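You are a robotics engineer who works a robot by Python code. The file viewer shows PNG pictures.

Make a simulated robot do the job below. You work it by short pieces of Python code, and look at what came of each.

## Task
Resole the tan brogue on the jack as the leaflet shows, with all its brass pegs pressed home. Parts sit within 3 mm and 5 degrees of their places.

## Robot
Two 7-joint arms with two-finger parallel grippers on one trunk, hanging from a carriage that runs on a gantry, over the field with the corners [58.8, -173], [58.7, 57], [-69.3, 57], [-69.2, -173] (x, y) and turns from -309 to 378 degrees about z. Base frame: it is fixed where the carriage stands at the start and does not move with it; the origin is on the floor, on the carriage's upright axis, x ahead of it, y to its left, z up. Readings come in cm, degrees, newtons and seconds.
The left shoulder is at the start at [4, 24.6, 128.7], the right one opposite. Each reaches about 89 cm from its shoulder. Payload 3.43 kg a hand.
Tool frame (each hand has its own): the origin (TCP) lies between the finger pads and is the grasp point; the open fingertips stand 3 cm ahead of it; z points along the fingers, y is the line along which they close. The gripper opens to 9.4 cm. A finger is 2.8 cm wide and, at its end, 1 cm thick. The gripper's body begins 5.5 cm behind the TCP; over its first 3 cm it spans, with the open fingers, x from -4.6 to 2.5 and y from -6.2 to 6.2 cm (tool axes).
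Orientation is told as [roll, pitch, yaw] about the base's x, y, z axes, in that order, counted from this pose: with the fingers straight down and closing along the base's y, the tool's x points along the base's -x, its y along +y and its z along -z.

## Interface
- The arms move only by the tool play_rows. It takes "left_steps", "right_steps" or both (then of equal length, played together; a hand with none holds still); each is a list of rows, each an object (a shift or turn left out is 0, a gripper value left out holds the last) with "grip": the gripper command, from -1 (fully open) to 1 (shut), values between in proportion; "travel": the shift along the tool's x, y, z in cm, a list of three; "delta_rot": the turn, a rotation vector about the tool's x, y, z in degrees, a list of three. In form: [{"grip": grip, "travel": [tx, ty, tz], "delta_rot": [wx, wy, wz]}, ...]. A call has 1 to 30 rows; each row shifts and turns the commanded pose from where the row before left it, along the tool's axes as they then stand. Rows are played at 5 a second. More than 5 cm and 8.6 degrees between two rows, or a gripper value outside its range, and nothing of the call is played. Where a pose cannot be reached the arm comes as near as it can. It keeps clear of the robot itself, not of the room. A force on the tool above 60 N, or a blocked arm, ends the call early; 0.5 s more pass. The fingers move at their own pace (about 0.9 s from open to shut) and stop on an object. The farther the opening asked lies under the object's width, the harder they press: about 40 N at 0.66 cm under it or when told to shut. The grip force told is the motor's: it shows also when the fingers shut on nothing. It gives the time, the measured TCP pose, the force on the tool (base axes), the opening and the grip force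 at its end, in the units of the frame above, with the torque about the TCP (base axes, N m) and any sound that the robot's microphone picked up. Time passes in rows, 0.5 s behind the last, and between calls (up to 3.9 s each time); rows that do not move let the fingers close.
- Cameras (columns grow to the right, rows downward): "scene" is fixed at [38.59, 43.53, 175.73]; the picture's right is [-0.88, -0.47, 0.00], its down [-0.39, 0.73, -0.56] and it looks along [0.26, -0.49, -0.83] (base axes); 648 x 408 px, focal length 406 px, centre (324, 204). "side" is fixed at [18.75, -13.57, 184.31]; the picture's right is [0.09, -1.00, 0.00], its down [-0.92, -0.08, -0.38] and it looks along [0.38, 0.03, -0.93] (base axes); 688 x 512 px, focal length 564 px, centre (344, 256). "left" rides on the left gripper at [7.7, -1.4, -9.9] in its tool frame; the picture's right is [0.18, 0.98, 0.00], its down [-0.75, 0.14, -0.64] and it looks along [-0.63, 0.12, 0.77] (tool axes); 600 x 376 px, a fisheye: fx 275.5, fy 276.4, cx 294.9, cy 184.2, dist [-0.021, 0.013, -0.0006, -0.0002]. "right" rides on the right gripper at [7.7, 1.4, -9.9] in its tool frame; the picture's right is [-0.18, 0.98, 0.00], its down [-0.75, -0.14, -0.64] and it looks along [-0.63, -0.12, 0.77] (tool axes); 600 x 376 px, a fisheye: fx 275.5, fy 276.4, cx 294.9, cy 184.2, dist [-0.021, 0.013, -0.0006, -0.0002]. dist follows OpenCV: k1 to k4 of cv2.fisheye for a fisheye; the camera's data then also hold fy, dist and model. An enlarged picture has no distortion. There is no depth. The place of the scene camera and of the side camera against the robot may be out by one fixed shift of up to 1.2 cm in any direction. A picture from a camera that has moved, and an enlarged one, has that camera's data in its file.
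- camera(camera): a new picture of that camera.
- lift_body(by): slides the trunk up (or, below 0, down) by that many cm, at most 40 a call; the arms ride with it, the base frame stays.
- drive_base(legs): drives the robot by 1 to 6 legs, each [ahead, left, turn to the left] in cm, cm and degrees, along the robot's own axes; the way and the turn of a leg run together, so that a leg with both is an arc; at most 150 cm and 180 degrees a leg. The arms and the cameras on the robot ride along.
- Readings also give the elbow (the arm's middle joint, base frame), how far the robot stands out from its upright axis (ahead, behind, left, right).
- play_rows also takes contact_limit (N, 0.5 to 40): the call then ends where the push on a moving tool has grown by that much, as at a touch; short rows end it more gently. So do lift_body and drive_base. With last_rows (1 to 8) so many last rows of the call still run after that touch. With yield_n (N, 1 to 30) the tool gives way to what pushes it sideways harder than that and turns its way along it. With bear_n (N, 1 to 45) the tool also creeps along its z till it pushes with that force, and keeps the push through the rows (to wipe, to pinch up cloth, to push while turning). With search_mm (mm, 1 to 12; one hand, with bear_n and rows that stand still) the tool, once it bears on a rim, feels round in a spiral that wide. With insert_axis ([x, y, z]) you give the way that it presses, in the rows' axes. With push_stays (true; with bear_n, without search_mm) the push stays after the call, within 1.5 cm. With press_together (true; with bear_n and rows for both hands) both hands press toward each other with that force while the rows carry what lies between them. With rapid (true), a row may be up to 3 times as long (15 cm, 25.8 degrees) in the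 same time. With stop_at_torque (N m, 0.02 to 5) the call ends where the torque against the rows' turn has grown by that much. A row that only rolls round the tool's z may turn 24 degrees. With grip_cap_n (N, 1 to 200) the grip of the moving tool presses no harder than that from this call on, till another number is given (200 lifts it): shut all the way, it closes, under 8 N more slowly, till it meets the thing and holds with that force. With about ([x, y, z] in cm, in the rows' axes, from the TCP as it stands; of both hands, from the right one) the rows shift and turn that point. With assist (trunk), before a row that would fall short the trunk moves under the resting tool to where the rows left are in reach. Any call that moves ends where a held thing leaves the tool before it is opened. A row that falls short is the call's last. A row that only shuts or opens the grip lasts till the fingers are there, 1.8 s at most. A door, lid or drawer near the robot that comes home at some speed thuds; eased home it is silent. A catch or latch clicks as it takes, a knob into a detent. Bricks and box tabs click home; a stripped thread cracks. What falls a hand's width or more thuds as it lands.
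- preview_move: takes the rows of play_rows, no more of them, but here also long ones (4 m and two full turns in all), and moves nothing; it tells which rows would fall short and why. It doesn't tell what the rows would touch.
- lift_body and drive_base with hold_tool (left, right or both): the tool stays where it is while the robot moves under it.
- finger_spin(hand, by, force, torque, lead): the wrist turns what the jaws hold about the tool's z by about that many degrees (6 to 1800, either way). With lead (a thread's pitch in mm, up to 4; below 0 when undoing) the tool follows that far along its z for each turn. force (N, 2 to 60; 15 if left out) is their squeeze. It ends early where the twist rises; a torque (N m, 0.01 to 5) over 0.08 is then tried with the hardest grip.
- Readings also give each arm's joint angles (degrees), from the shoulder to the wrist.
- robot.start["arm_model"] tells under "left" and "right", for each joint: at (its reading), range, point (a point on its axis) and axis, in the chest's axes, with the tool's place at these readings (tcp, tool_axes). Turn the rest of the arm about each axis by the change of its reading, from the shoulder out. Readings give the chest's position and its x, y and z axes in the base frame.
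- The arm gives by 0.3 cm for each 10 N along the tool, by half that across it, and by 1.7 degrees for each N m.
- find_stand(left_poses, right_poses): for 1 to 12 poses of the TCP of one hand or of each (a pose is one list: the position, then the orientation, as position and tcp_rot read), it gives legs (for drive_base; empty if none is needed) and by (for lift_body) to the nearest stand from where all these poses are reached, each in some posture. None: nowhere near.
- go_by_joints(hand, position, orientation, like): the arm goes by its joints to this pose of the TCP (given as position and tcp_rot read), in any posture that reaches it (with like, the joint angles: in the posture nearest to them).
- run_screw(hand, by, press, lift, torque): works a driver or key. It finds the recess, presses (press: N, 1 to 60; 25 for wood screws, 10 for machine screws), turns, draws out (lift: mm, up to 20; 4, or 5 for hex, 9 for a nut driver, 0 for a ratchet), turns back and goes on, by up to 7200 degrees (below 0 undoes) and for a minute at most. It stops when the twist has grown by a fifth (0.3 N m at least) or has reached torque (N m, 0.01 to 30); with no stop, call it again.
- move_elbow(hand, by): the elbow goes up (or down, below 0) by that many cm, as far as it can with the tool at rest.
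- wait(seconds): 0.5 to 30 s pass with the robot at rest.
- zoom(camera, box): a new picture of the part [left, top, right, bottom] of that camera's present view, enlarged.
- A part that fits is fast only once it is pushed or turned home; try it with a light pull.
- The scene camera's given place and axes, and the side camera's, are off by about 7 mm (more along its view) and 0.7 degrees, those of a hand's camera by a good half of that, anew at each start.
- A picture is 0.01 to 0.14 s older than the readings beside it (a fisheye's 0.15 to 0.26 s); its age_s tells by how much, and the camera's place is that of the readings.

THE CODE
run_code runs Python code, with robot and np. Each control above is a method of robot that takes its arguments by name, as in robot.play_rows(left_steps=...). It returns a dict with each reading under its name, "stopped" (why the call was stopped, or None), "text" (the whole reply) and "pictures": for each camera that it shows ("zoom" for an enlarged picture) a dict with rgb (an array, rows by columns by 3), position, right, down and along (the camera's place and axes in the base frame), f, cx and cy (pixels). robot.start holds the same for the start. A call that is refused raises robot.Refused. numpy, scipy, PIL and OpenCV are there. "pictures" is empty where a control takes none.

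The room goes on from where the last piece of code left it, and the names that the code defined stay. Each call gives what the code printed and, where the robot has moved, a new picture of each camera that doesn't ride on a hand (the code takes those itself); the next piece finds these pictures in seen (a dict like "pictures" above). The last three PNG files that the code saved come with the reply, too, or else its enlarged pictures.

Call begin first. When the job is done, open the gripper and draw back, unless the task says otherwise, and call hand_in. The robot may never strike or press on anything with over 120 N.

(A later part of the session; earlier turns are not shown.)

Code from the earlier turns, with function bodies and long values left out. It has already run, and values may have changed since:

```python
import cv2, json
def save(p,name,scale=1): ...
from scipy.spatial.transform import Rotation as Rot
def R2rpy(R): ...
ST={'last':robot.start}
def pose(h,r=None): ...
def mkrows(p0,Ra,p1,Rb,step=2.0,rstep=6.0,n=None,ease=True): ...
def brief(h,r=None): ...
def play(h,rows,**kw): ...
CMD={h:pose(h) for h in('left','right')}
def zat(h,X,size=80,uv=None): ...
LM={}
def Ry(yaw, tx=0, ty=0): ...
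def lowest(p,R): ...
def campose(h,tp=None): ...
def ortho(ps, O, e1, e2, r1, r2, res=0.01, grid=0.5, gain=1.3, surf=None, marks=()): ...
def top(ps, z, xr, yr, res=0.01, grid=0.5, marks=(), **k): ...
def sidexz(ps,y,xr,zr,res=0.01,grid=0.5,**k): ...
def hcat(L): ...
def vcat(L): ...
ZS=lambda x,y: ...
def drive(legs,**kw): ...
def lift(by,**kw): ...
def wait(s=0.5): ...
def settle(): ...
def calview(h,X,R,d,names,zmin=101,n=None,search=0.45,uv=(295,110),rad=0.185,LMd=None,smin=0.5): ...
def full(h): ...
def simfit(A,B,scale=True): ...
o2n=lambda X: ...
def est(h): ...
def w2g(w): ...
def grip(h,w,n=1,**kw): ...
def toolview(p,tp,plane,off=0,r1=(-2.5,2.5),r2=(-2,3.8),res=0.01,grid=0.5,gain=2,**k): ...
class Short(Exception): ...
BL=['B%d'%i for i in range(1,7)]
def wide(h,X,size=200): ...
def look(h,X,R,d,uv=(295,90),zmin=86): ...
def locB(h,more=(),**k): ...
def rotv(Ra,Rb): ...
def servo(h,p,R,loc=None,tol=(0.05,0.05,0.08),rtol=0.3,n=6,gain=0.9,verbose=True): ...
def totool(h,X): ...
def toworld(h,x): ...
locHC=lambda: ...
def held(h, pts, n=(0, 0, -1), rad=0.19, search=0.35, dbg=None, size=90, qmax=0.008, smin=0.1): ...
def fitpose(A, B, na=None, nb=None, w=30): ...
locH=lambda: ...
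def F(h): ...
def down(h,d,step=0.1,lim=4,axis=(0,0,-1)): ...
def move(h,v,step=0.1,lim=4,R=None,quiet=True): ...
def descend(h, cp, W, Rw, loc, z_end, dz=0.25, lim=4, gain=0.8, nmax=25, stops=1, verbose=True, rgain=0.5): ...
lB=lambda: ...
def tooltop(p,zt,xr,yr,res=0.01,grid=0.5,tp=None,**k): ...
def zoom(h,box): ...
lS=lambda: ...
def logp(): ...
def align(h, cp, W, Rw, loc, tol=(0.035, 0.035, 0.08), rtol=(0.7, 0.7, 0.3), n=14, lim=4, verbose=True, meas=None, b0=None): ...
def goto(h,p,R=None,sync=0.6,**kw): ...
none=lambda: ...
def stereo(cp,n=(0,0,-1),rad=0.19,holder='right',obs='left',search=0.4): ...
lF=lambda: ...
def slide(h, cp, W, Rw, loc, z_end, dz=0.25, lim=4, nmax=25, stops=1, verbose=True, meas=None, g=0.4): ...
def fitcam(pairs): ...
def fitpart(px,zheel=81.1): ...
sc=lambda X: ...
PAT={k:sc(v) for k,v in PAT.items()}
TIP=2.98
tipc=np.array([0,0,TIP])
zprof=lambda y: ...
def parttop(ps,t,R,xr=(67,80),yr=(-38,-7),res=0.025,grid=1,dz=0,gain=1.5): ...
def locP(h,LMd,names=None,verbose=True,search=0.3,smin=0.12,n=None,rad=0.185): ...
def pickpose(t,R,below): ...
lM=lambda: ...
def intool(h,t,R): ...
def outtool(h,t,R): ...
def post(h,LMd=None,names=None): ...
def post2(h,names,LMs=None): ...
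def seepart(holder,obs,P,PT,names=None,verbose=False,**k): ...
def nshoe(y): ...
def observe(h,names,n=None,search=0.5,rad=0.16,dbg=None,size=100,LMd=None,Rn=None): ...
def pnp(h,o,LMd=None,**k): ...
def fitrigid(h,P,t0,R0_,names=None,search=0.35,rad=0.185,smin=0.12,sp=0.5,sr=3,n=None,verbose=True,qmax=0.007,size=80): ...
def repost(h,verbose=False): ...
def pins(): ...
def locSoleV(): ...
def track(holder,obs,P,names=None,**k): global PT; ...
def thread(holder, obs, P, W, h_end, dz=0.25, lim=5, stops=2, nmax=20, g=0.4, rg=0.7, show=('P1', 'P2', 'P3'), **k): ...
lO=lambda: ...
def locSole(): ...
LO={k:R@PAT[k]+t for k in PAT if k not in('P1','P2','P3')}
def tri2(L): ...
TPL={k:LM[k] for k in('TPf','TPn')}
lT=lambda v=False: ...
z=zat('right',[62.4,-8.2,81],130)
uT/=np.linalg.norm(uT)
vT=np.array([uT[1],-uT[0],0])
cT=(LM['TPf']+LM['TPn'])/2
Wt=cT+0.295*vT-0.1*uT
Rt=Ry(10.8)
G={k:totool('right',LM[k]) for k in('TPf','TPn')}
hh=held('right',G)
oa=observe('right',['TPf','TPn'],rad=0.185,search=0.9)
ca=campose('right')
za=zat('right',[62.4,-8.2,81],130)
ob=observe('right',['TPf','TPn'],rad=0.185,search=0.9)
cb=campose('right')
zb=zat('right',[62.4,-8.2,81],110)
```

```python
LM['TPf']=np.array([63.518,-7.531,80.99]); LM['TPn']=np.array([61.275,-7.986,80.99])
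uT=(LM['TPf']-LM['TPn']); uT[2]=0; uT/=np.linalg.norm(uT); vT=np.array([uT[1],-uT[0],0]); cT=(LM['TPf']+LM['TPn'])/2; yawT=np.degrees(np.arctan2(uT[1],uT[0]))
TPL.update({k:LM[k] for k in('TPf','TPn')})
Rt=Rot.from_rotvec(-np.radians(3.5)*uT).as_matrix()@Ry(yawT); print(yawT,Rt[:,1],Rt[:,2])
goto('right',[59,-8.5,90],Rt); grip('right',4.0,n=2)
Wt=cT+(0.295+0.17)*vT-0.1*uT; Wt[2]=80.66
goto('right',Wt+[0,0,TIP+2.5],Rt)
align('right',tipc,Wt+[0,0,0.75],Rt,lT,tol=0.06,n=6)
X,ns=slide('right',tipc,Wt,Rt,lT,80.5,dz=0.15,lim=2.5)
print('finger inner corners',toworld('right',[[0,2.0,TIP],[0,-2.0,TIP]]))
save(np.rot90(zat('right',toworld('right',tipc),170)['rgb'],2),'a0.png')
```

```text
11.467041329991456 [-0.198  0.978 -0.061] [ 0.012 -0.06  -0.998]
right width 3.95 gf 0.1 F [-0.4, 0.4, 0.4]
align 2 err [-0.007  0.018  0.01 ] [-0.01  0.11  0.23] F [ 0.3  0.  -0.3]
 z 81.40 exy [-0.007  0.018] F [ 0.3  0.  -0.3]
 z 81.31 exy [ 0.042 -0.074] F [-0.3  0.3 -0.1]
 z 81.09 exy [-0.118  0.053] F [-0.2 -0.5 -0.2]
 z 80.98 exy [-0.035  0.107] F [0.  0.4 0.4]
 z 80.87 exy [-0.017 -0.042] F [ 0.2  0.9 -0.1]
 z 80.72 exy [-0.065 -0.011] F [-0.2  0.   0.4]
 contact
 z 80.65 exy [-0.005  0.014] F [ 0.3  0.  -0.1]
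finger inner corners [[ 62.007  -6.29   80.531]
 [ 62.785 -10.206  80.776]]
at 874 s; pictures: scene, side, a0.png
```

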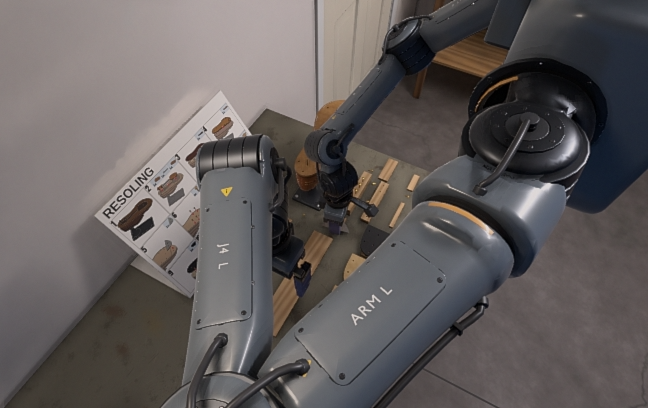

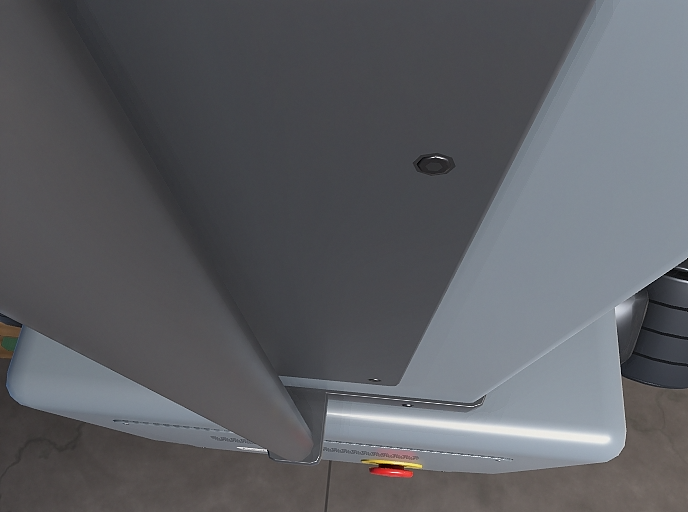

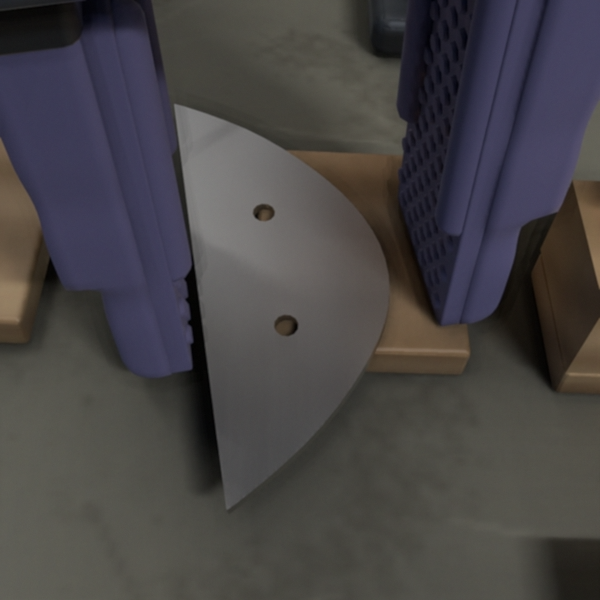

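```python
G={k:totool('right',LM[k]+0.17*vT) for k in('TPf','TPn')}; nT=totool('right',[0,0,1])-totool('right',[0,0,0]); print(G,nT)
r=grip('right',0,n=1,grip_cap_n=7); settle(); brief('right')
hh=held('right',G,n=nT); print({k:(v['x'].round(3),round(v['r'],3)) for k,v in hh.items()})
if ST['last']['right_grip_width']>3:
    move('right',[0,0,0.5],lim=None,step=0.15); settle(); brief('right')
    hh=held('right',G,n=nT); print({k:(v['x'].round(3),round(v['r'],3)) for k,v in hh.items()})
save(np.rot90(zat('right',toworld('right',tipc),170)['rgb'],2),'a0.png')
```

```text
{'TPf': array([-1.242,  0.294,  2.627]), 'TPn': array([1.047, 0.284, 2.623])} [-0.002 -0.061 -0.998]
right width 3.21 gf 4.8 F [-0.6, 0.0, 1.3]
right pos [62.41, -8.12, 83.68] rot [-3.6, -0.1, 11.6] F [1.1, 0.1, 1.7] T [0.02, -0.01, 0.0] w 3.21 gf 5.3 q [46.8, 1.6, -98.1, 69.8, -67.5, -39.0, 143.2] stop None
{'TPf': (array([-1.229,  0.288,  2.628]), np.float64(0.191)), 'TPn': (array([1.067, 0.285, 2.623]), np.float64(0.191))}
  >> ['stopped in row 4 (right hand): the held thing left the tool; the commanded pose is now the measured one']
right pos [62.53, -8.19, 84.05] rot [-3.6, 0.0, 11.6] F [-0.6, 1.0, 1.1] T [-0.01, -0.01, 0.0] w 0.75 gf 0.0 q [47.0, 1.9, -97.8, 70.3, -68.0, -39.1, 143.4] stop None
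{}
at 879 s; pictures: scene, side, a0.png
```

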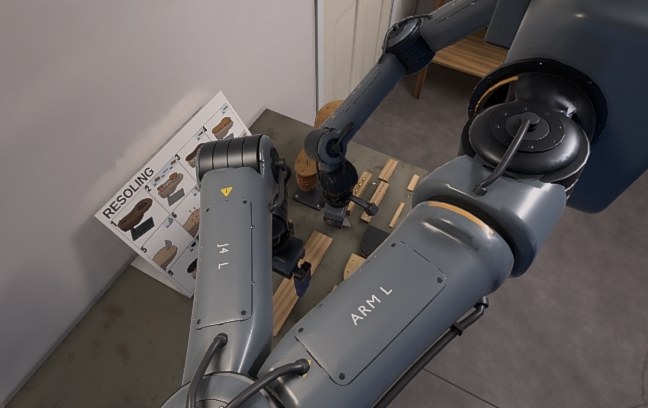

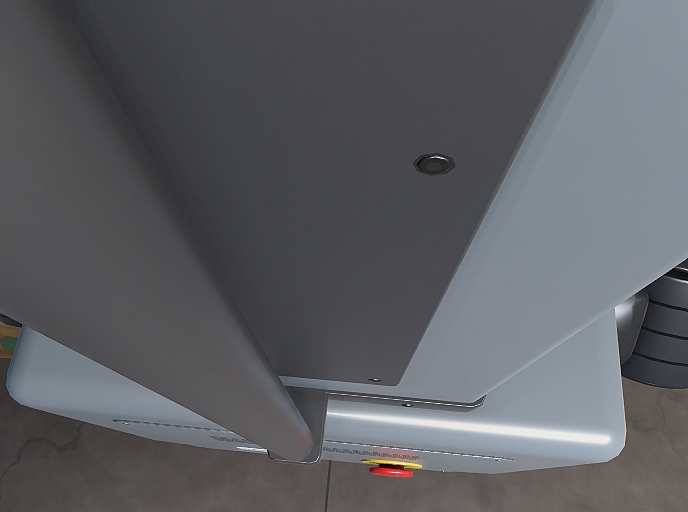

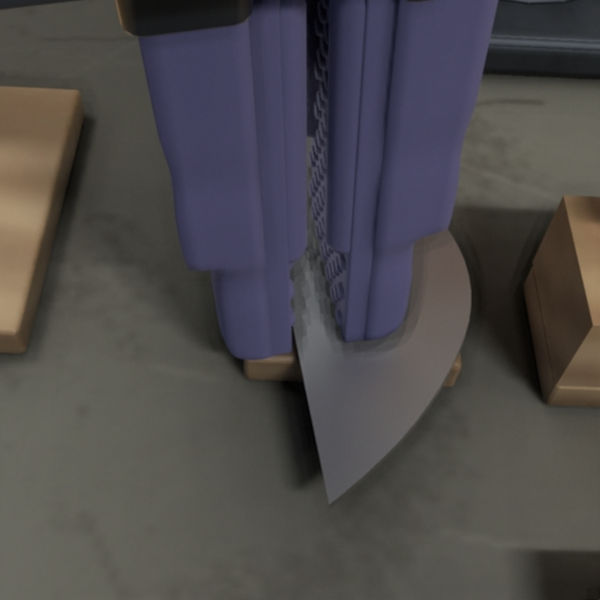

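```python
grip('right',2.0,n=1,grip_cap_n=200); goto('right',CMD['right'][0]+[0,0,1.5],step=0.5); grip('right',5.5,n=2); goto('right',[61.5,-9,90],Ry(10.8))
locB('right'); za=zat('right',[62.4,-9.2,81],130)
for k in('TPf','TPn'): LM[k]=LM[k]+1.5*vT
oa=observe('right',['TPf','TPn'],rad=0.185,search=0.9); print({k:v['X'] for k,v in oa.items()})
save(top(za,80.95,(57,68),(-14,-5),0.0125),'a0.png')
```

```text
right width 1.99 gf 0.1 F [0.6, 0.5, -0.1]
right width 5.48 gf 0.1 F [-0.9, -0.5, 0.1]
locate right 6 true-cmd [-0.064 -0.029  0.083] [-0.04  0.01  0.01] maxerr mrad 0.14
{'TPf': array([63.904, -9.322, 80.99 ]), 'TPn': array([61.654, -9.816, 80.99 ])}
at 884 s; pictures: scene, side, a0.png
```

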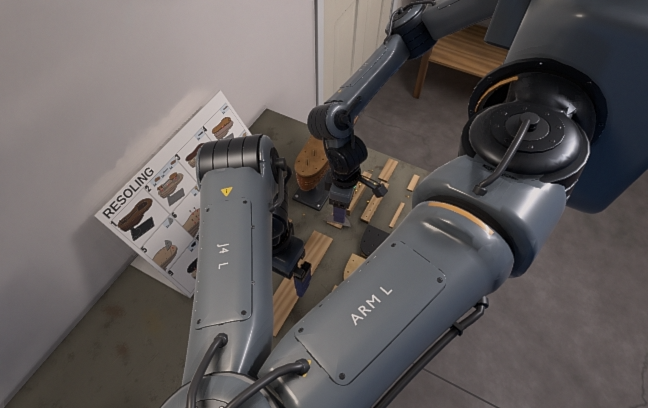

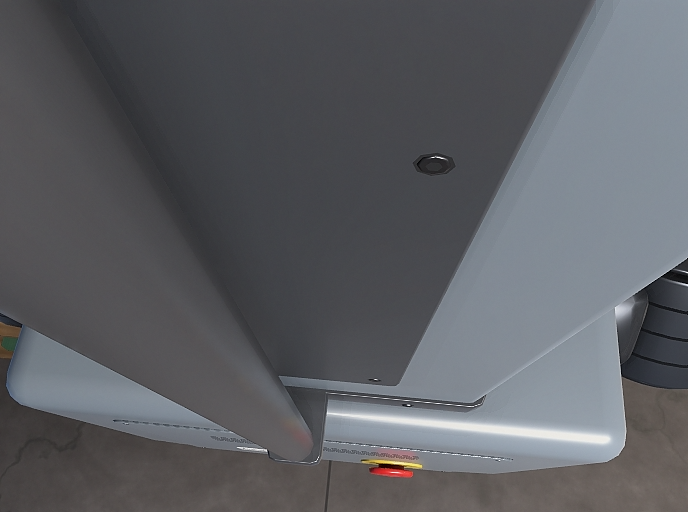

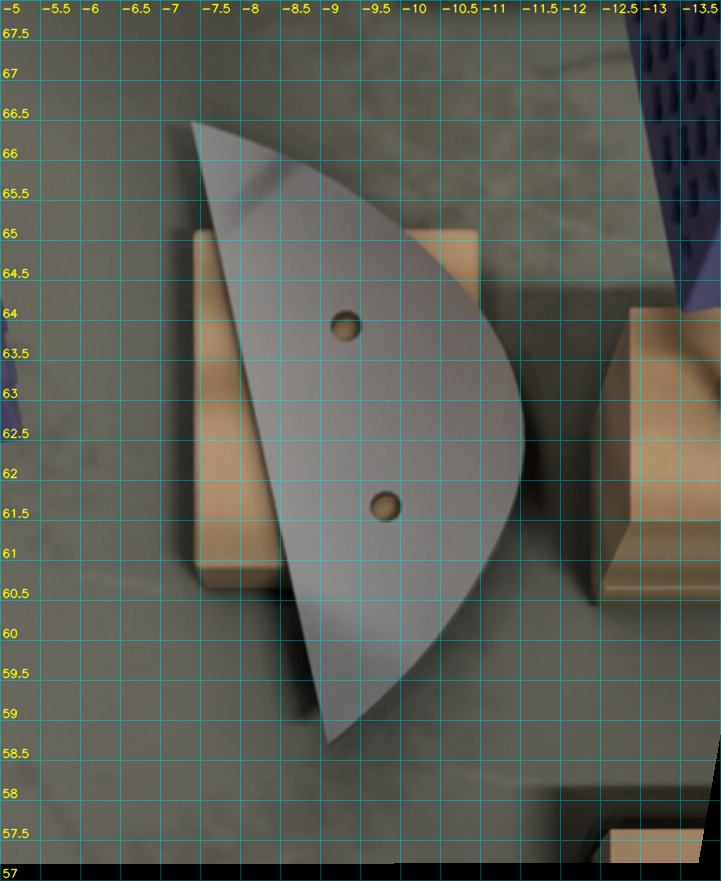

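```python
def plate():
    global cT,uT,vT,yawT
    uT=(LM['TPf']-LM['TPn']); uT[2]=0; uT/=np.linalg.norm(uT); vT=np.array([uT[1],-uT[0],0]); cT=(LM['TPf']+LM['TPn'])/2; yawT=np.degrees(np.arctan2(uT[1],uT[0])); print('plate',cT,yawT)
for k in oa: LM[k]=oa[k]['X']
plate()
def drag(h,v,rot=0,force=5,n=4):
    p0,Ra=CMD[h]; Rb=Rot.from_euler('z',rot,degrees=True).as_matrix()@Ra
    rows=[{'travel':[0,0,0]}]*4+mkrows(p0,Ra,p0+np.array(v,float),Rb,n=n,ease=False)+[{'travel':[0,0,0]}]*2
    r=play(h,rows,bear_n=force); CMD[h]=pose(h); brief(h)
grip('right',0,n=3,grip_cap_n=10)
W=cT+[0,0,0.35]; goto('right',W+[0,0,TIP+1.5],Ry(yawT)); align('right',tipc,W,Ry(yawT),lB,tol=0.1,n=4)
for i in range(4):
    if not move('right',[0,0,-0.15],lim=2.5): break
drag('right',[0.1,0.42,0],-yawT,force=5,n=5)
goto('right',CMD['right'][0]+[0,0,1.5],step=0.5); grip('right',5.5,n=2,grip_cap_n=200); goto('right',[61.5,-9,89],Ry(5))
locB('right'); za=zat('right',[62.4,-9.2,81],130)
LM['TPf']=np.array([64.05,-9.15,80.99]); LM['TPn']=np.array([61.75,-9.15,80.99])
oa=observe('right',['TPf','TPn'],rad=0.185,search=0.8)
for k in oa: LM[k]=oa[k]['X']
plate(); save(top(za,80.95,(57,68),(-14,-5),0.015),'a0.png')
```

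```text
plate [62.779 -9.569 80.99 ] 12.383178116446022
right width 0.02 gf 22.9 F [-0.3, 0.2, 0.0]
align 1 err [-0.048  0.042 -0.095] [ 0.17 -0.28 -0.07] F [0.  0.5 0.1]
right pos [63.04, -9.02, 84.07] rot [-0.3, 0.0, -0.2] F [-0.5, -1.8, 1.9] T [-0.06, 0.0, -0.01] w 0.02 gf 23.2 q [44.1, 6.4, -92.4, 73.0, -65.9, -40.6, 148.8] stop None
right width 5.48 gf 0.1 F [0.8, 3.9, -0.9]
locate right 6 true-cmd [-0.141 -0.017 -0.069] [ 0.03  0.25 -0.01] maxerr mrad 0.1
plate [62.849 -9.1   80.99 ] 1.098062683771811
at 900 s; pictures: scene, side, a0.png
```

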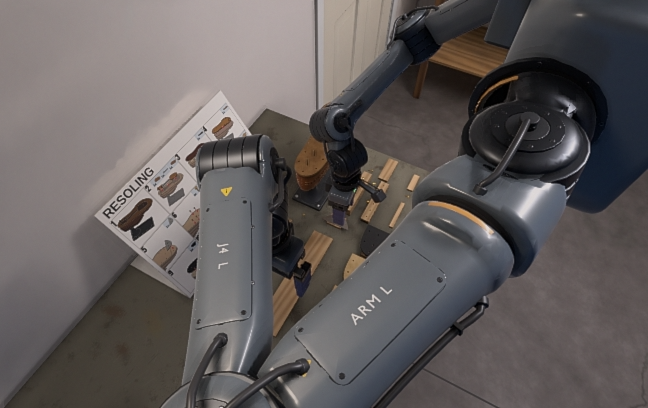

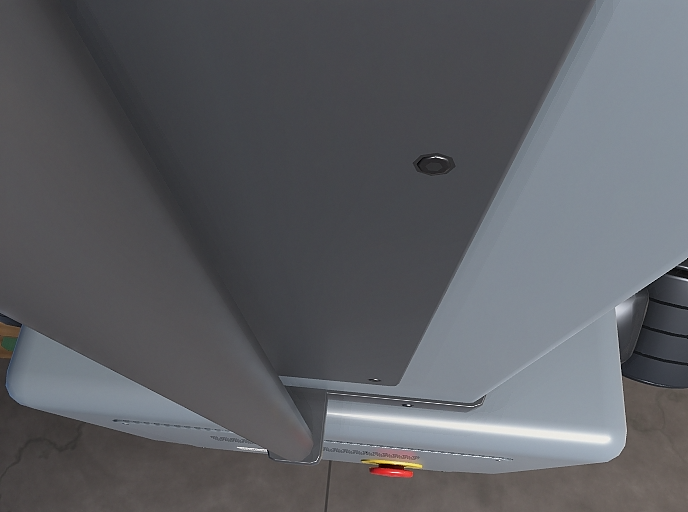

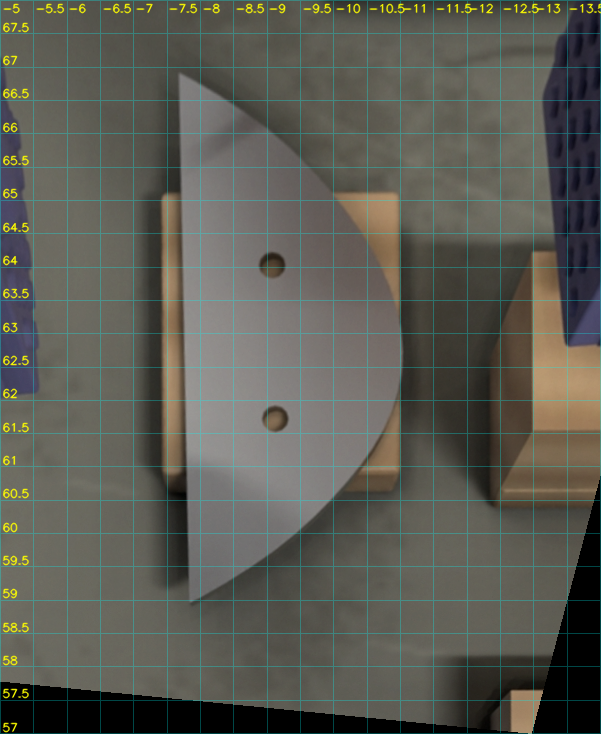

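```python
grip('right',0,n=3,grip_cap_n=10)
W=cT+[0.1,0,0.35]; goto('right',W+[0,0,TIP+1.5],Ry(1)); align('right',tipc,W,Ry(1),lB,tol=0.1,n=4)
for i in range(4):
    if not move('right',[0,0,-0.15],lim=2.5): break
drag('right',[1.2,-0.2,0],0,force=5,n=6)
goto('right',CMD['right'][0]+[0,0,3],step=0.7); goto('right',[62,-9,89],Ry(5)); grip('right',5.5,n=2,grip_cap_n=200)
locB('right'); za=zat('right',[63.4,-9.2,81],130)
for k in('TPf','TPn'): LM[k]=LM[k]+[1.2,-0.2,0]
oa=observe('right',['TPf','TPn'],rad=0.185,search=0.8)
for k in oa: LM[k]=oa[k]['X']
plate(); save(hcat([top(za,80.95,(58,69),(-14,-5),0.015),top(za,82.7,(58,69),(-16,-11),0.015)]),'a0.png')
```

```text
right width 0.01 gf 16.8 F [-0.2, 0.1, 0.6]
align 2 err [-0.086  0.031 -0.007] [ 0.2  -0.1   0.23] F [-0.1  0.3 -0.2]
right pos [64.35, -9.2, 83.99] rot [0.3, -0.1, 0.8] F [-2.6, -0.2, 4.5] T [-0.01, 0.09, -0.01] w 0.01 gf 17.4 q [44.9, 6.6, -92.2, 71.7, -64.9, -39.1, 146.0] stop None
right width 5.49 gf 0.0 F [0.4, 0.3, 0.6]
locate right 6 true-cmd [-0.194  0.051 -0.076] [-0.16  0.03  0.07] maxerr mrad 0.08
plate [64.034 -9.279 80.99 ] 0.8399385393878313
at 919 s; pictures: scene, side, a0.png
```

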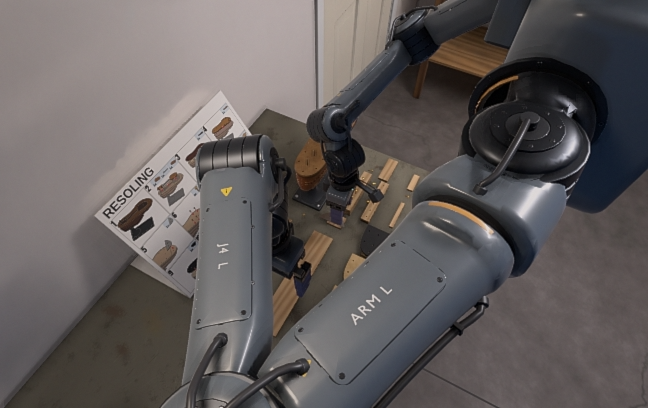

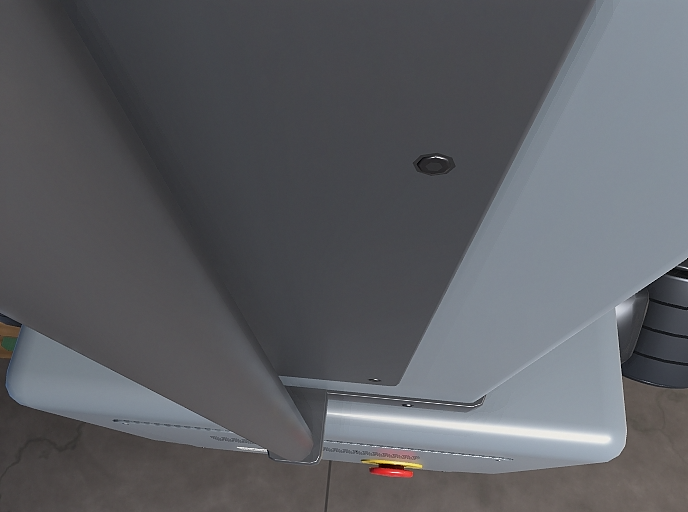

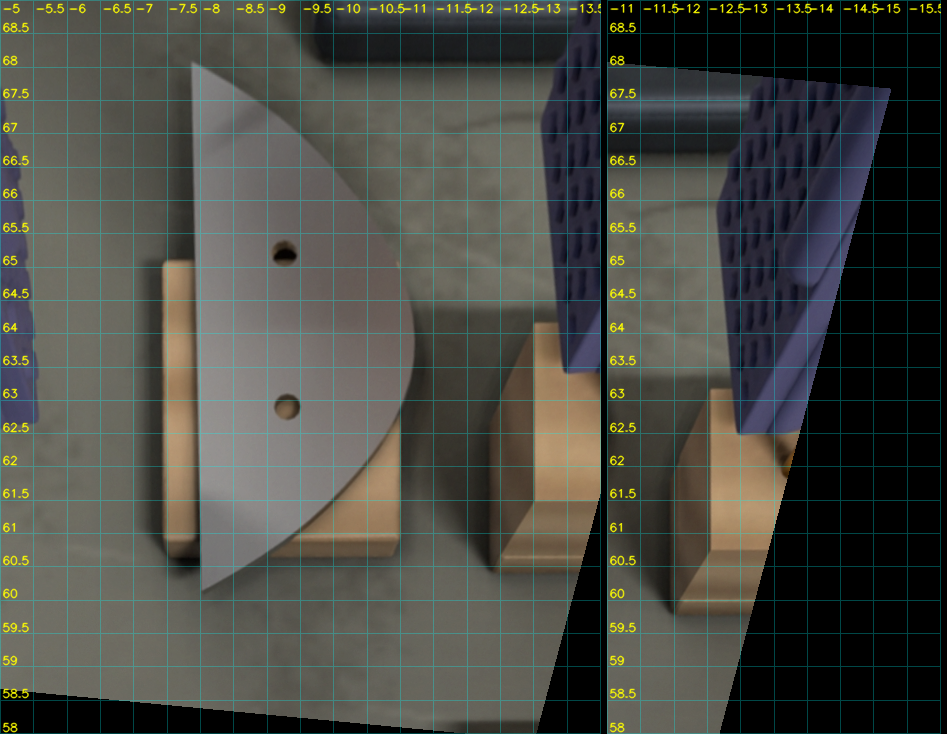

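```python
TPL.update({k:LM[k] for k in('TPf','TPn')})
Rt=Rot.from_rotvec(np.radians(4)*uT).as_matrix()@Ry(yawT)
grip('right',3.85,n=2)
Wt=cT+0.32*vT+0.72*uT; Wt[2]=80.65; print(Wt)
goto('right',Wt+[0,0,3.0]-Rt@tipc,Rt,step=1,contact_limit=5)
align('right',tipc,Wt+[0,0,2.4],Rt,lT,tol=0.08,n=4)
slide('right',tipc,Wt,Rt,lT,81.5,dz=0.4,lim=3,verbose=False)
align('right',tipc,Wt+[0,0,0.7],Rt,lT,tol=0.06,n=6)
X,ns=slide('right',tipc,Wt,Rt,lT,80.45,dz=0.15,lim=2.5)
print('finger inner corners',toworld('right',[[0,1.92,TIP],[0,-1.92,TIP]]))
G={k:totool('right',LM[k]) for k in('TPf','TPn')}; nT=totool('right',[0,0,1])-totool('right',[0,0,0]); print(G,nT)
r=grip('right',0,n=1,grip_cap_n=7); settle(); brief('right')
hh=held('right',G,n=nT); print({k:(v['x'].round(3),round(v['r'],3)) for k,v in hh.items()})
save(np.rot90(zat('right',toworld('right',tipc),170)['rgb'],2),'a0.png')
```

```text
right width 3.78 gf 0.1 F [0.2, 0.5, 0.2]
[64.759 -9.588 80.65 ]
align 3 err [-0.012  0.048  0.037] [0.22 0.41 0.14] F [ 0.1  0.  -0.1]
align 6 err [-0.011  0.009 -0.027] [-0.29  0.17 -0.36] F [0.5 0.  0.8]
 z 81.38 exy [-0.011  0.009] F [0.5 0.  0.8]
 z 81.27 exy [-0.008  0.005] F [-0.5 -0.5  0.1]
 z 81.08 exy [-0.021  0.096] F [-0.2 -0.3 -1.2]
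 z 80.92 exy [0.004 0.025] F [-0.2  0.  -0.6]
 z 80.79 exy [-0.036  0.028] F [-0.4  0.5 -0.9]
 z 80.65 exy [-0.068  0.024] F [-0.6 -1.   0.5]
 contact
 z 80.65 exy [-0.066  0.028] F [ 0.7  0.  -1. ]
finger inner corners [[ 64.797  -7.7    80.775]
 [ 64.853 -11.532  80.523]]
{'TPf': array([-0.364,  0.371,  2.662]), 'TPn': array([1.936, 0.37 , 2.665])} [ 0.001  0.066 -0.998]
right width 3.23 gf 5.1 F [-0.4, -1.2, 0.6]
right pos [64.96, -9.78, 83.71] rot [3.9, 0.0, 0.8] F [0.6, 0.0, 0.2] T [-0.02, 0.0, -0.01] w 3.23 gf 4.7 q [44.2, 9.8, -91.0, 73.5, -60.8, -37.4, 141.5] stop None
{'TPf': (array([-0.372,  0.279,  2.656]), np.float64(0.188)), 'TPn': (array([1.928, 0.307, 2.661]), np.float64(0.19))}
at 956 s; pictures: scene, side, a0.png
```

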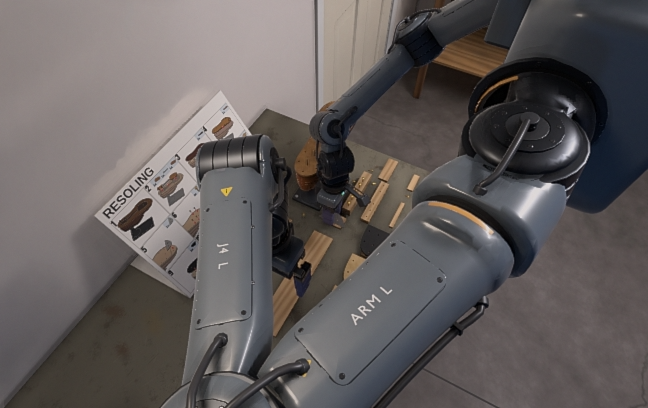

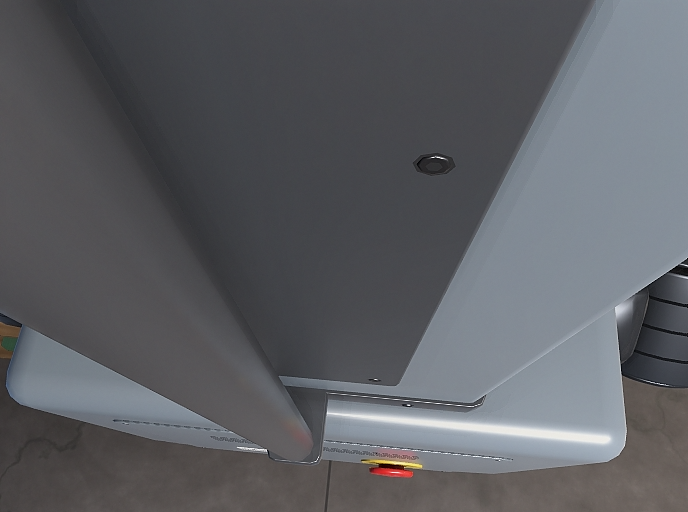

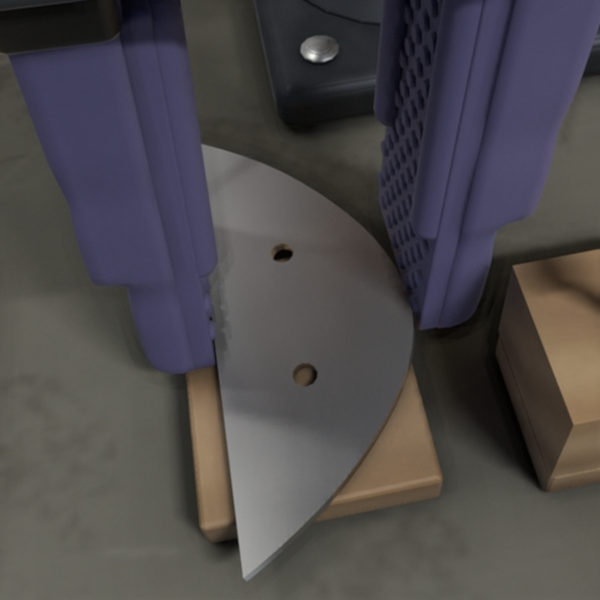

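```python
G={k:v['x'] for k,v in hh.items()}
ok=move('right',[0,0,0.5],lim=None,step=0.15); settle(); brief('right')
if ok:
    for i in range(2):
        hh=held('right',G,n=nT); print({k:((v['x']-G[k]).round(3),round(v['r'],3)) for k,v in hh.items()}); wait(2)
save(np.rot90(zat('right',toworld('right',tipc),170)['rgb'],2),'a0.png')
```

```text
right pos [64.89, -9.78, 84.27] rot [3.9, 0.0, 0.8] F [0.0, 0.2, 0.2] T [0.01, -0.03, 0.0] w 3.23 gf 4.8 q [44.3, 10.1, -90.5, 74.6, -61.8, -37.8, 142.4] stop None
{'TPf': (array([-0.001,  0.007,  0.   ]), np.float64(0.193)), 'TPn': (array([-0.01 ,  0.002,  0.   ]), np.float64(0.193))}
{'TPf': (array([-0.001,  0.008,  0.001]), np.float64(0.193)), 'TPn': (array([-0.01 ,  0.002,  0.   ]), np.float64(0.193))}
at 962 s; pictures: scene, side, a0.png
```

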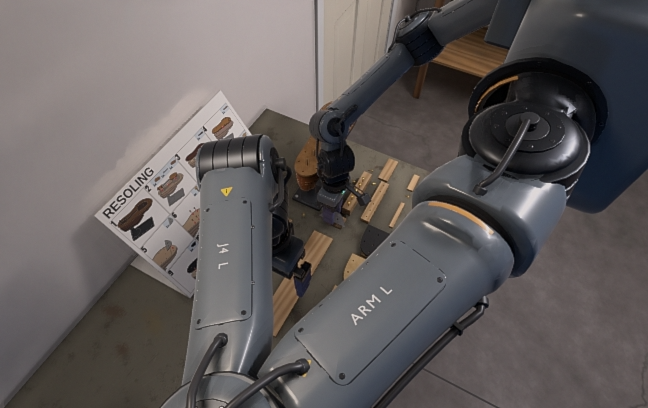

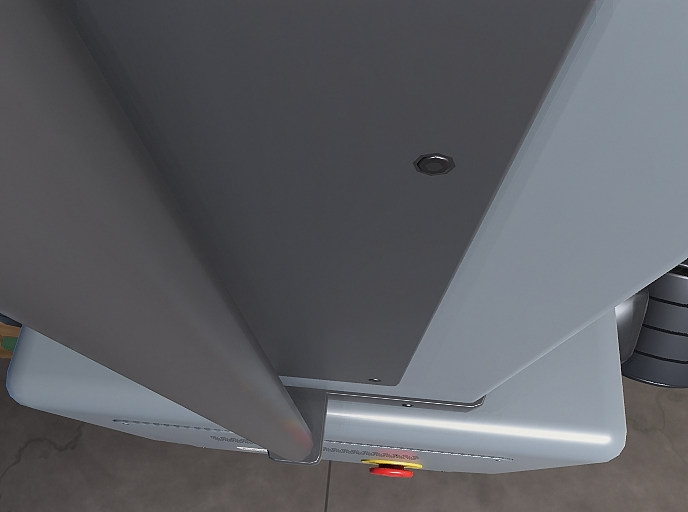

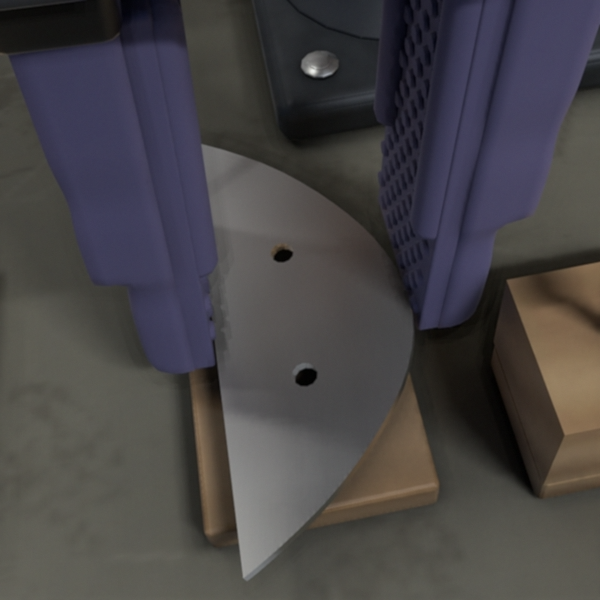

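```python
G={k:v['x'] for k,v in hh.items()}
goto('right',CMD['right'][0]+[-1,0,3],step=0.7); goto('right',[61,-11,94],step=1.2); goto('right',[62,-14,103],Ry(8),step=1.2); 
nP=np.array([0,-np.sin(np.radians(11)),np.cos(np.radians(11))])
TT={k:(LO[k]+PAT[k])/2*[1,1,0]+[0,0,LO[k][2]+0.2] for k in('Tf','Tn')}; print(TT)
tP,RP=fitpose([G['TPf'],G['TPn']],[TT['Tf'],TT['Tn']],nT,nP); print(tP,R2rpy(RP))
cpP=(G['TPf']+G['TPn'])/2; WP=(TT['Tf']+TT['Tn'])/2
goto('right',[66,-30,104],RP,step=1.5); goto('right',WP+[0,0,2]-RP@cpP,RP,step=1.2)
hh=held('right',G,n=nT); print({k:((v['x']-G[k]).round(3),round(v['r'],3)) for k,v in hh.items()})
SS=['S1f','S1n','S2f','S2n']
lO=lambda v=False:locP('right',LO,SS,verbose=v)
lO(True)
save(np.rot90(zat('right',toworld('right',tipc),260)['rgb'],2),'a0.png')
```

```text
Traceback (most recent call last):
  File "code84", line 3, in <module>
    goto('right',CMD['right'][0]+[-1,0,3],step=0.7); goto('right',[61,-11,94],step=1.2); goto('right',[62,-14,103],Ry(8),step=1.2);
                                                                                         ~~~~^^^^^^^^^^^^^^^^^^^^^^^^^^^^^^^^^^^^^
  File "code52", line 4, in goto
    r=_goto0(h,p,R,**kw)
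  File "code26", line 8, in goto
    if not ok: raise Short(t)
               ^^^^^^^^^^^^^^
Short: right hand would fall short: row 1 (row 1: joint 5, 7 at its end (1 is at the shoulder); short by 4.9 cm and 4.0 degrees; another posture of the arm reaches the last pose; with assist the robot looks for a place from which the rows are in reach)
at 965 s; pictures: scene, side
```

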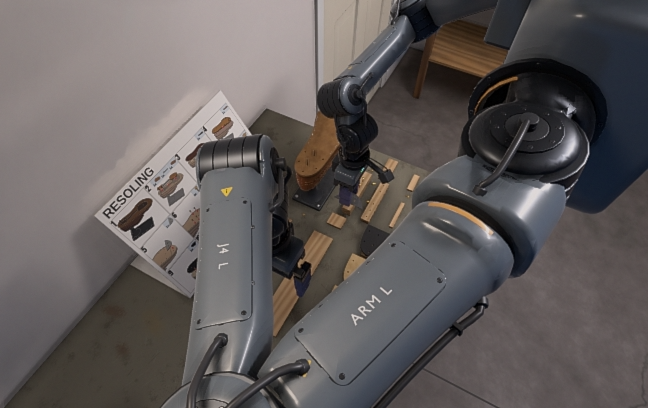

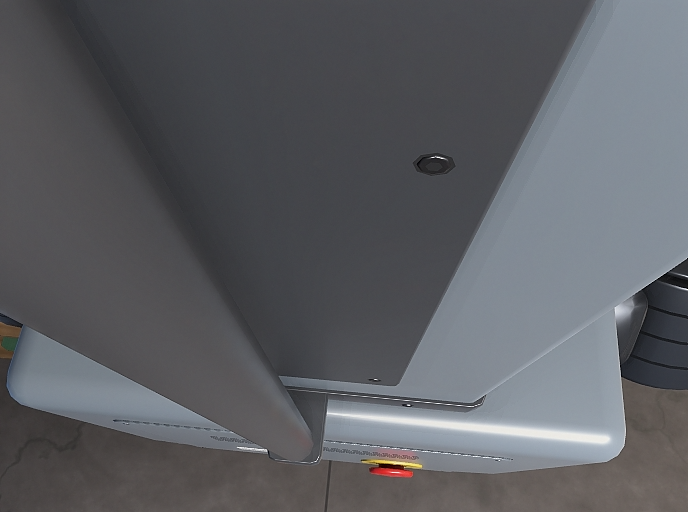

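```python
nP=np.array([0,-np.sin(np.radians(11)),np.cos(np.radians(11))])
TT={k:(LO[k]+PAT[k])/2*[1,1,0]+[0,0,LO[k][2]+0.2] for k in('Tf','Tn')}; print(TT)
tP,RP=fitpose([G['TPf'],G['TPn']],[TT['Tf'],TT['Tn']],nT,nP); print(tP,R2rpy(RP))
cpP=(G['TPf']+G['TPn'])/2; WP=(TT['Tf']+TT['Tn'])/2
Rz=lambda a:Rot.from_euler('z',a,degrees=True).as_matrix()
Rx=lambda a:Rot.from_euler('x',a,degrees=True).as_matrix()
goto('right',[61,-22,96],Rz(20)@RP,step=1.5); goto('right',[63,-31,104],Rz(20)@RP,step=1.5); goto('right',WP+[0,0,2.5]-RP@cpP,RP,step=1.2); brief('right')
hh=held('right',G,n=nT); print({k:((v['x']-G[k]).round(3),round(v['r'],3)) for k,v in hh.items()})
SS=['S1f','S1n','S2f','S2n']
lO=lambda v=False:locP('right',LO,SS,verbose=v)
lO(True)
save(np.rot90(zat('right',toworld('right',tipc),260)['rgb'],2),'a0.png')
```

```text
{'Tf': array([ 74.691, -35.002,  97.411]), 'Tn': array([ 72.387, -35.003,  97.408])}
[ 74.32  -35.96   99.905] [14.761 -0.042  0.576]
right pos [74.32, -35.72, 102.15] rot [14.8, -0.3, 1.0] F [-0.3, -0.6, -0.7] T [-0.01, 0.0, -0.01] w 3.23 gf 4.8 q [62.0, 55.2, -82.1, 102.0, -67.5, -7.6, 130.3] stop None
{'TPf': (array([ 0.001, -0.   , -0.   ]), np.float64(0.192)), 'TPn': (array([ 0.009, -0.002, -0.   ]), np.float64(0.188))}
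locP right ['S1f', 'S1n', 'S2n'] true-cmd [0.103 0.029 0.028] maxerr 0.21
at 974 s; pictures: scene, side, a0.png
```

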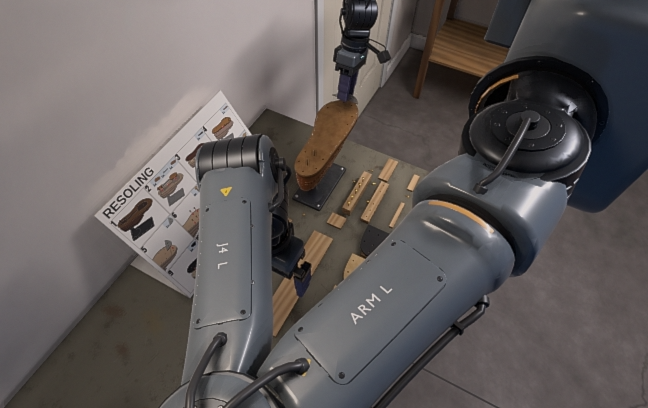

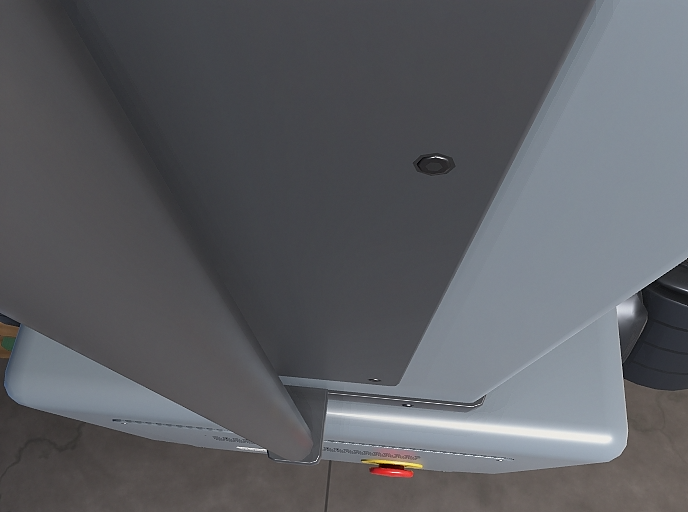

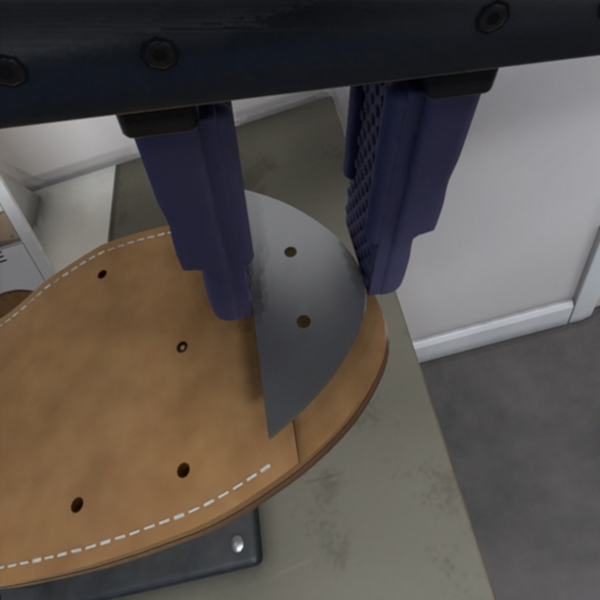

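```python
align('right',cpP,WP+[0,0,0.8],RP,lO,tol=0.08,n=3)
e,er=align('right',cpP,WP+[0,0,0.27],RP,lO,tol=(0.03,0.03,0.05),rtol=(0.6,0.5,0.35),n=22,lim=2.5)
print(toworld('right',cpP)-WP)
if np.abs(e[:2]).max()<0.05:
    grip('right',3.7,n=3); goto('right',CMD['right'][0]+[0,-0.3,2.5],step=0.7); grip('right',6,n=2,grip_cap_n=200)
    lO(True); o=observe('right',['Tf','Tn'],rad=0.185,search=0.5,LMd=TT); print({k:((v['X']-TT[k]).round(3),round(v['q'],4)) for k,v in o.items()})
save(np.rot90(zat('right',WP,130)['rgb'],2),'a0.png',1.2)
```

```text
align 1 err [ 0.02   0.025 -0.014] [ 0.34 -0.02  0.2 ] F [0.2 0.  0.3]
 contact in align [0.3 0.3 0.5]
 contact in align [-1.8  0.1  0.2]
 contact in align [ 0.3 -0.4  0.7]
 contact in align [-0.2 -0.4  0.2]
 contact in align [ 0.6 -0.8 -0.5]
 contact in align [ 0.1 -1.1  0.2]
 contact in align [-0.3  0.1  0.8]
 contact in align [-0.6 -0.6  0.1]
 contact in align [ 0.9 -0.5  0.1]
 contact in align [-1.2  0.   0.6]
 contact in align [-0.2  0.1 -0.1]
 contact in align [-0.1  0.1 -0.5]
 contact in align [0.5 0.  0.2]
 contact in align [ 0.  -0.2 -0.5]
align 22 err [ 0.13   0.037 -0.066] [ 0.25  0.14 -0.09] F [-0.9  1.4  0.7]
[-0.13  -0.037  0.336]
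at 1011 s; pictures: scene, side, a0.png
```

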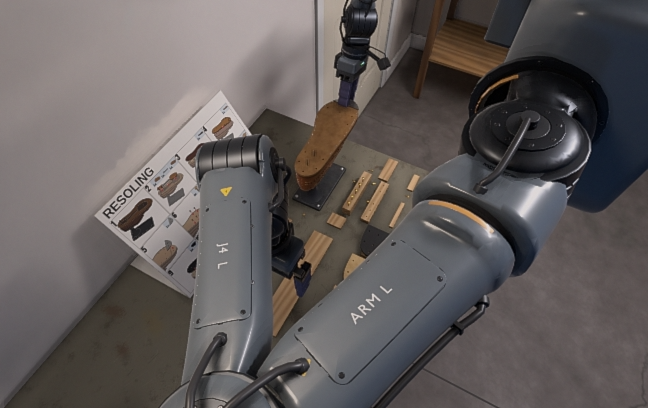

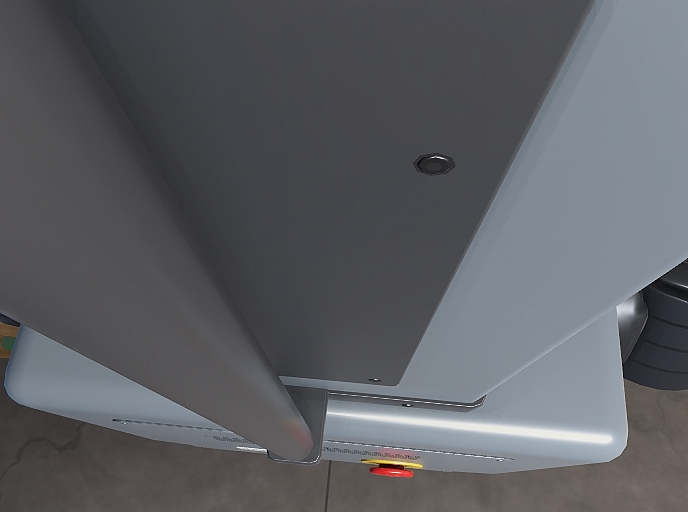

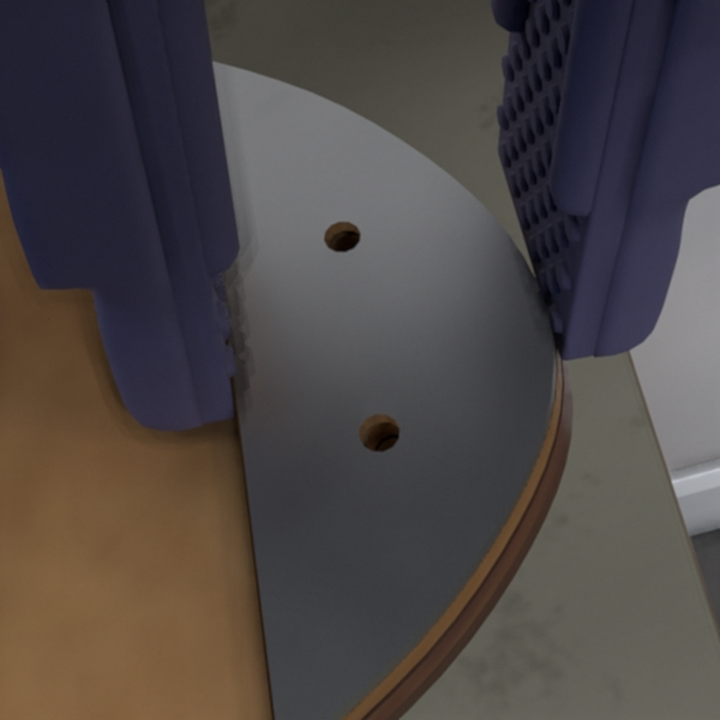

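```python
move('right',[0.1,0.03,0.15],lim=None)
e,er=align('right',cpP,WP+[0,0.01,0.43],RP,lO,tol=(0.035,0.035,0.07),rtol=(0.7,0.6,0.35),n=20,lim=2.5)
print(toworld('right',cpP)-WP)
if np.abs(e[:2]).max()<0.05:
    grip('right',3.7,n=3); goto('right',CMD['right'][0]+[0,-0.3,2.5],step=0.7); grip('right',6,n=2,grip_cap_n=200)
    lO(True); o=observe('right',['Tf','Tn'],rad=0.185,search=0.5,LMd=TT); print({k:((v['X']-TT[k]).round(3),round(v['q'],4)) for k,v in o.items()})
save(np.rot90(zat('right',WP,130)['rgb'],2),'a0.png',1.2)
```

```text
align 12 err [0.029 0.    0.029] [ 0.08 -0.33 -0.  ] F [ 0.2 -0.6 -1. ]
[-0.029  0.01   0.401]
right width 3.71 gf 0.0 F [-0.1, 0.6, 0.0]
  !! off target [-0.083 -0.252  0.501] 0.81
right width 6.01 gf 0.1 F [0.6, 1.3, -0.4]
locP right ['S1f', 'S1n', 'S2n'] true-cmd [ 0.003 -0.021  0.177] maxerr 0.09
{'Tf': (array([-0.008, -0.02 , -0.003]), np.float64(0.0013)), 'Tn': (array([-0.007, -0.013, -0.002]), np.float64(0.0012))}
at 1033 s; pictures: scene, side, a0.png
```

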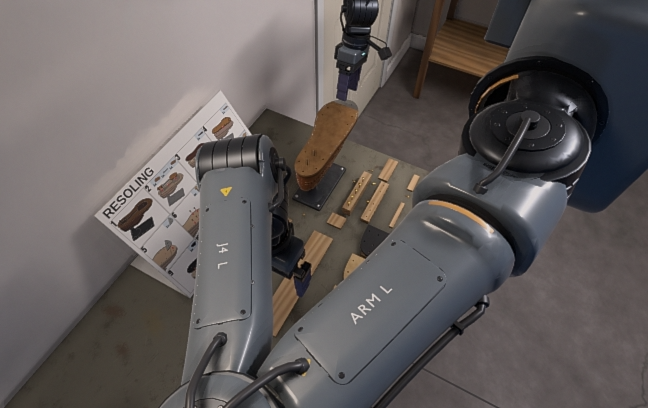

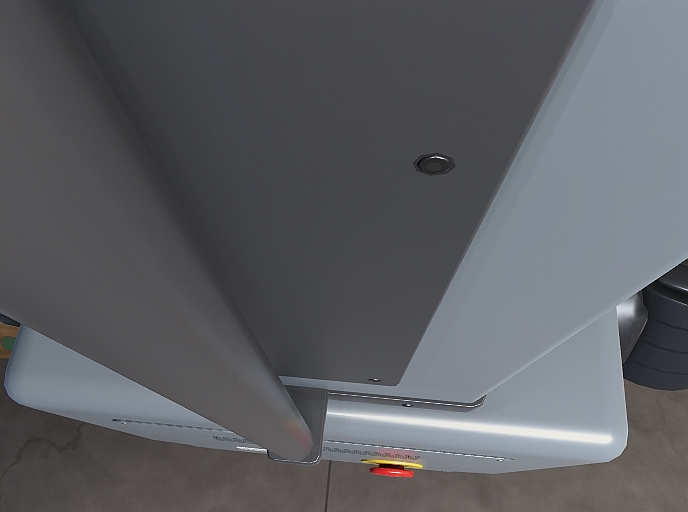

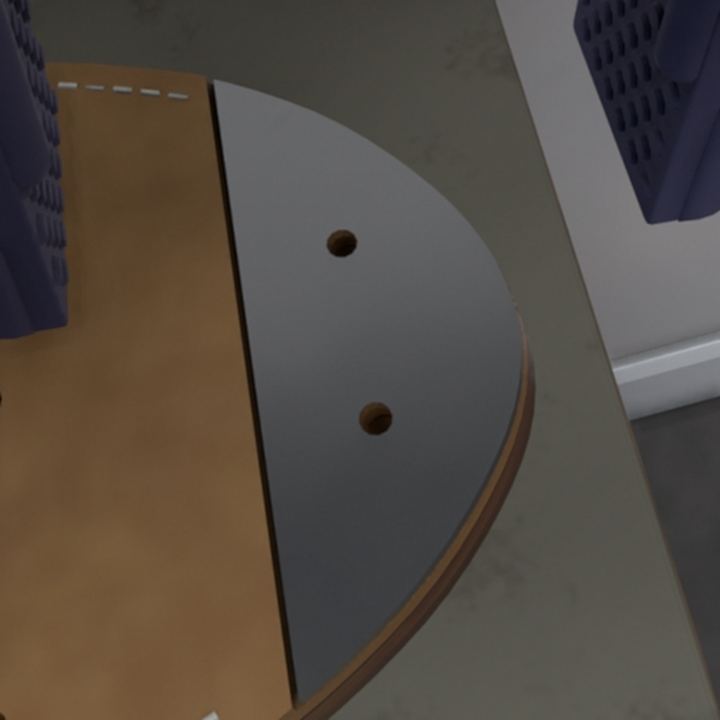

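```python
LO.update({k:v['X'] for k,v in o.items()}); PLATE0={k:LO[k].copy() for k in('Tf','Tn')}; T_PL=ST['last']['time_s']
goto('right',CMD['right'][0]+[-2,0,3],Ry(30)); goto('right',[56,-30,100],Ry(90)); goto('right',[50,-27,88],Ry(90)); locB('right')
za=zat('right',[49.3,-26.15,80.2],60)
goto('right',[50,-30,85.5],Ry(90,0,-35)); locB('right'); zb=zat('right',[49.3,-26.15,80.2],60)
save(hcat([top(za,80.2,(47.8,50.8),(-27.5,-24.8),0.005,0.25),sidexz(zb,-26.15,(47.8,50.8),(79.3,81.3),0.005,0.25)]),'a0.png')
print(za['position'],zb['position'])
```

```text
locate right 2 true-cmd [-0.165  0.012 -0.028] [ 0.01 -0.01  0.04] maxerr mrad 0.1
locate right 2 true-cmd [-0.105  0.069 -0.041] [-0.1   0.19 -0.1 ] maxerr mrad 0.04
[ 48.376 -34.877  98.067] [ 48.501 -42.019  89.169]
at 1042 s; pictures: scene, side, a0.png
```

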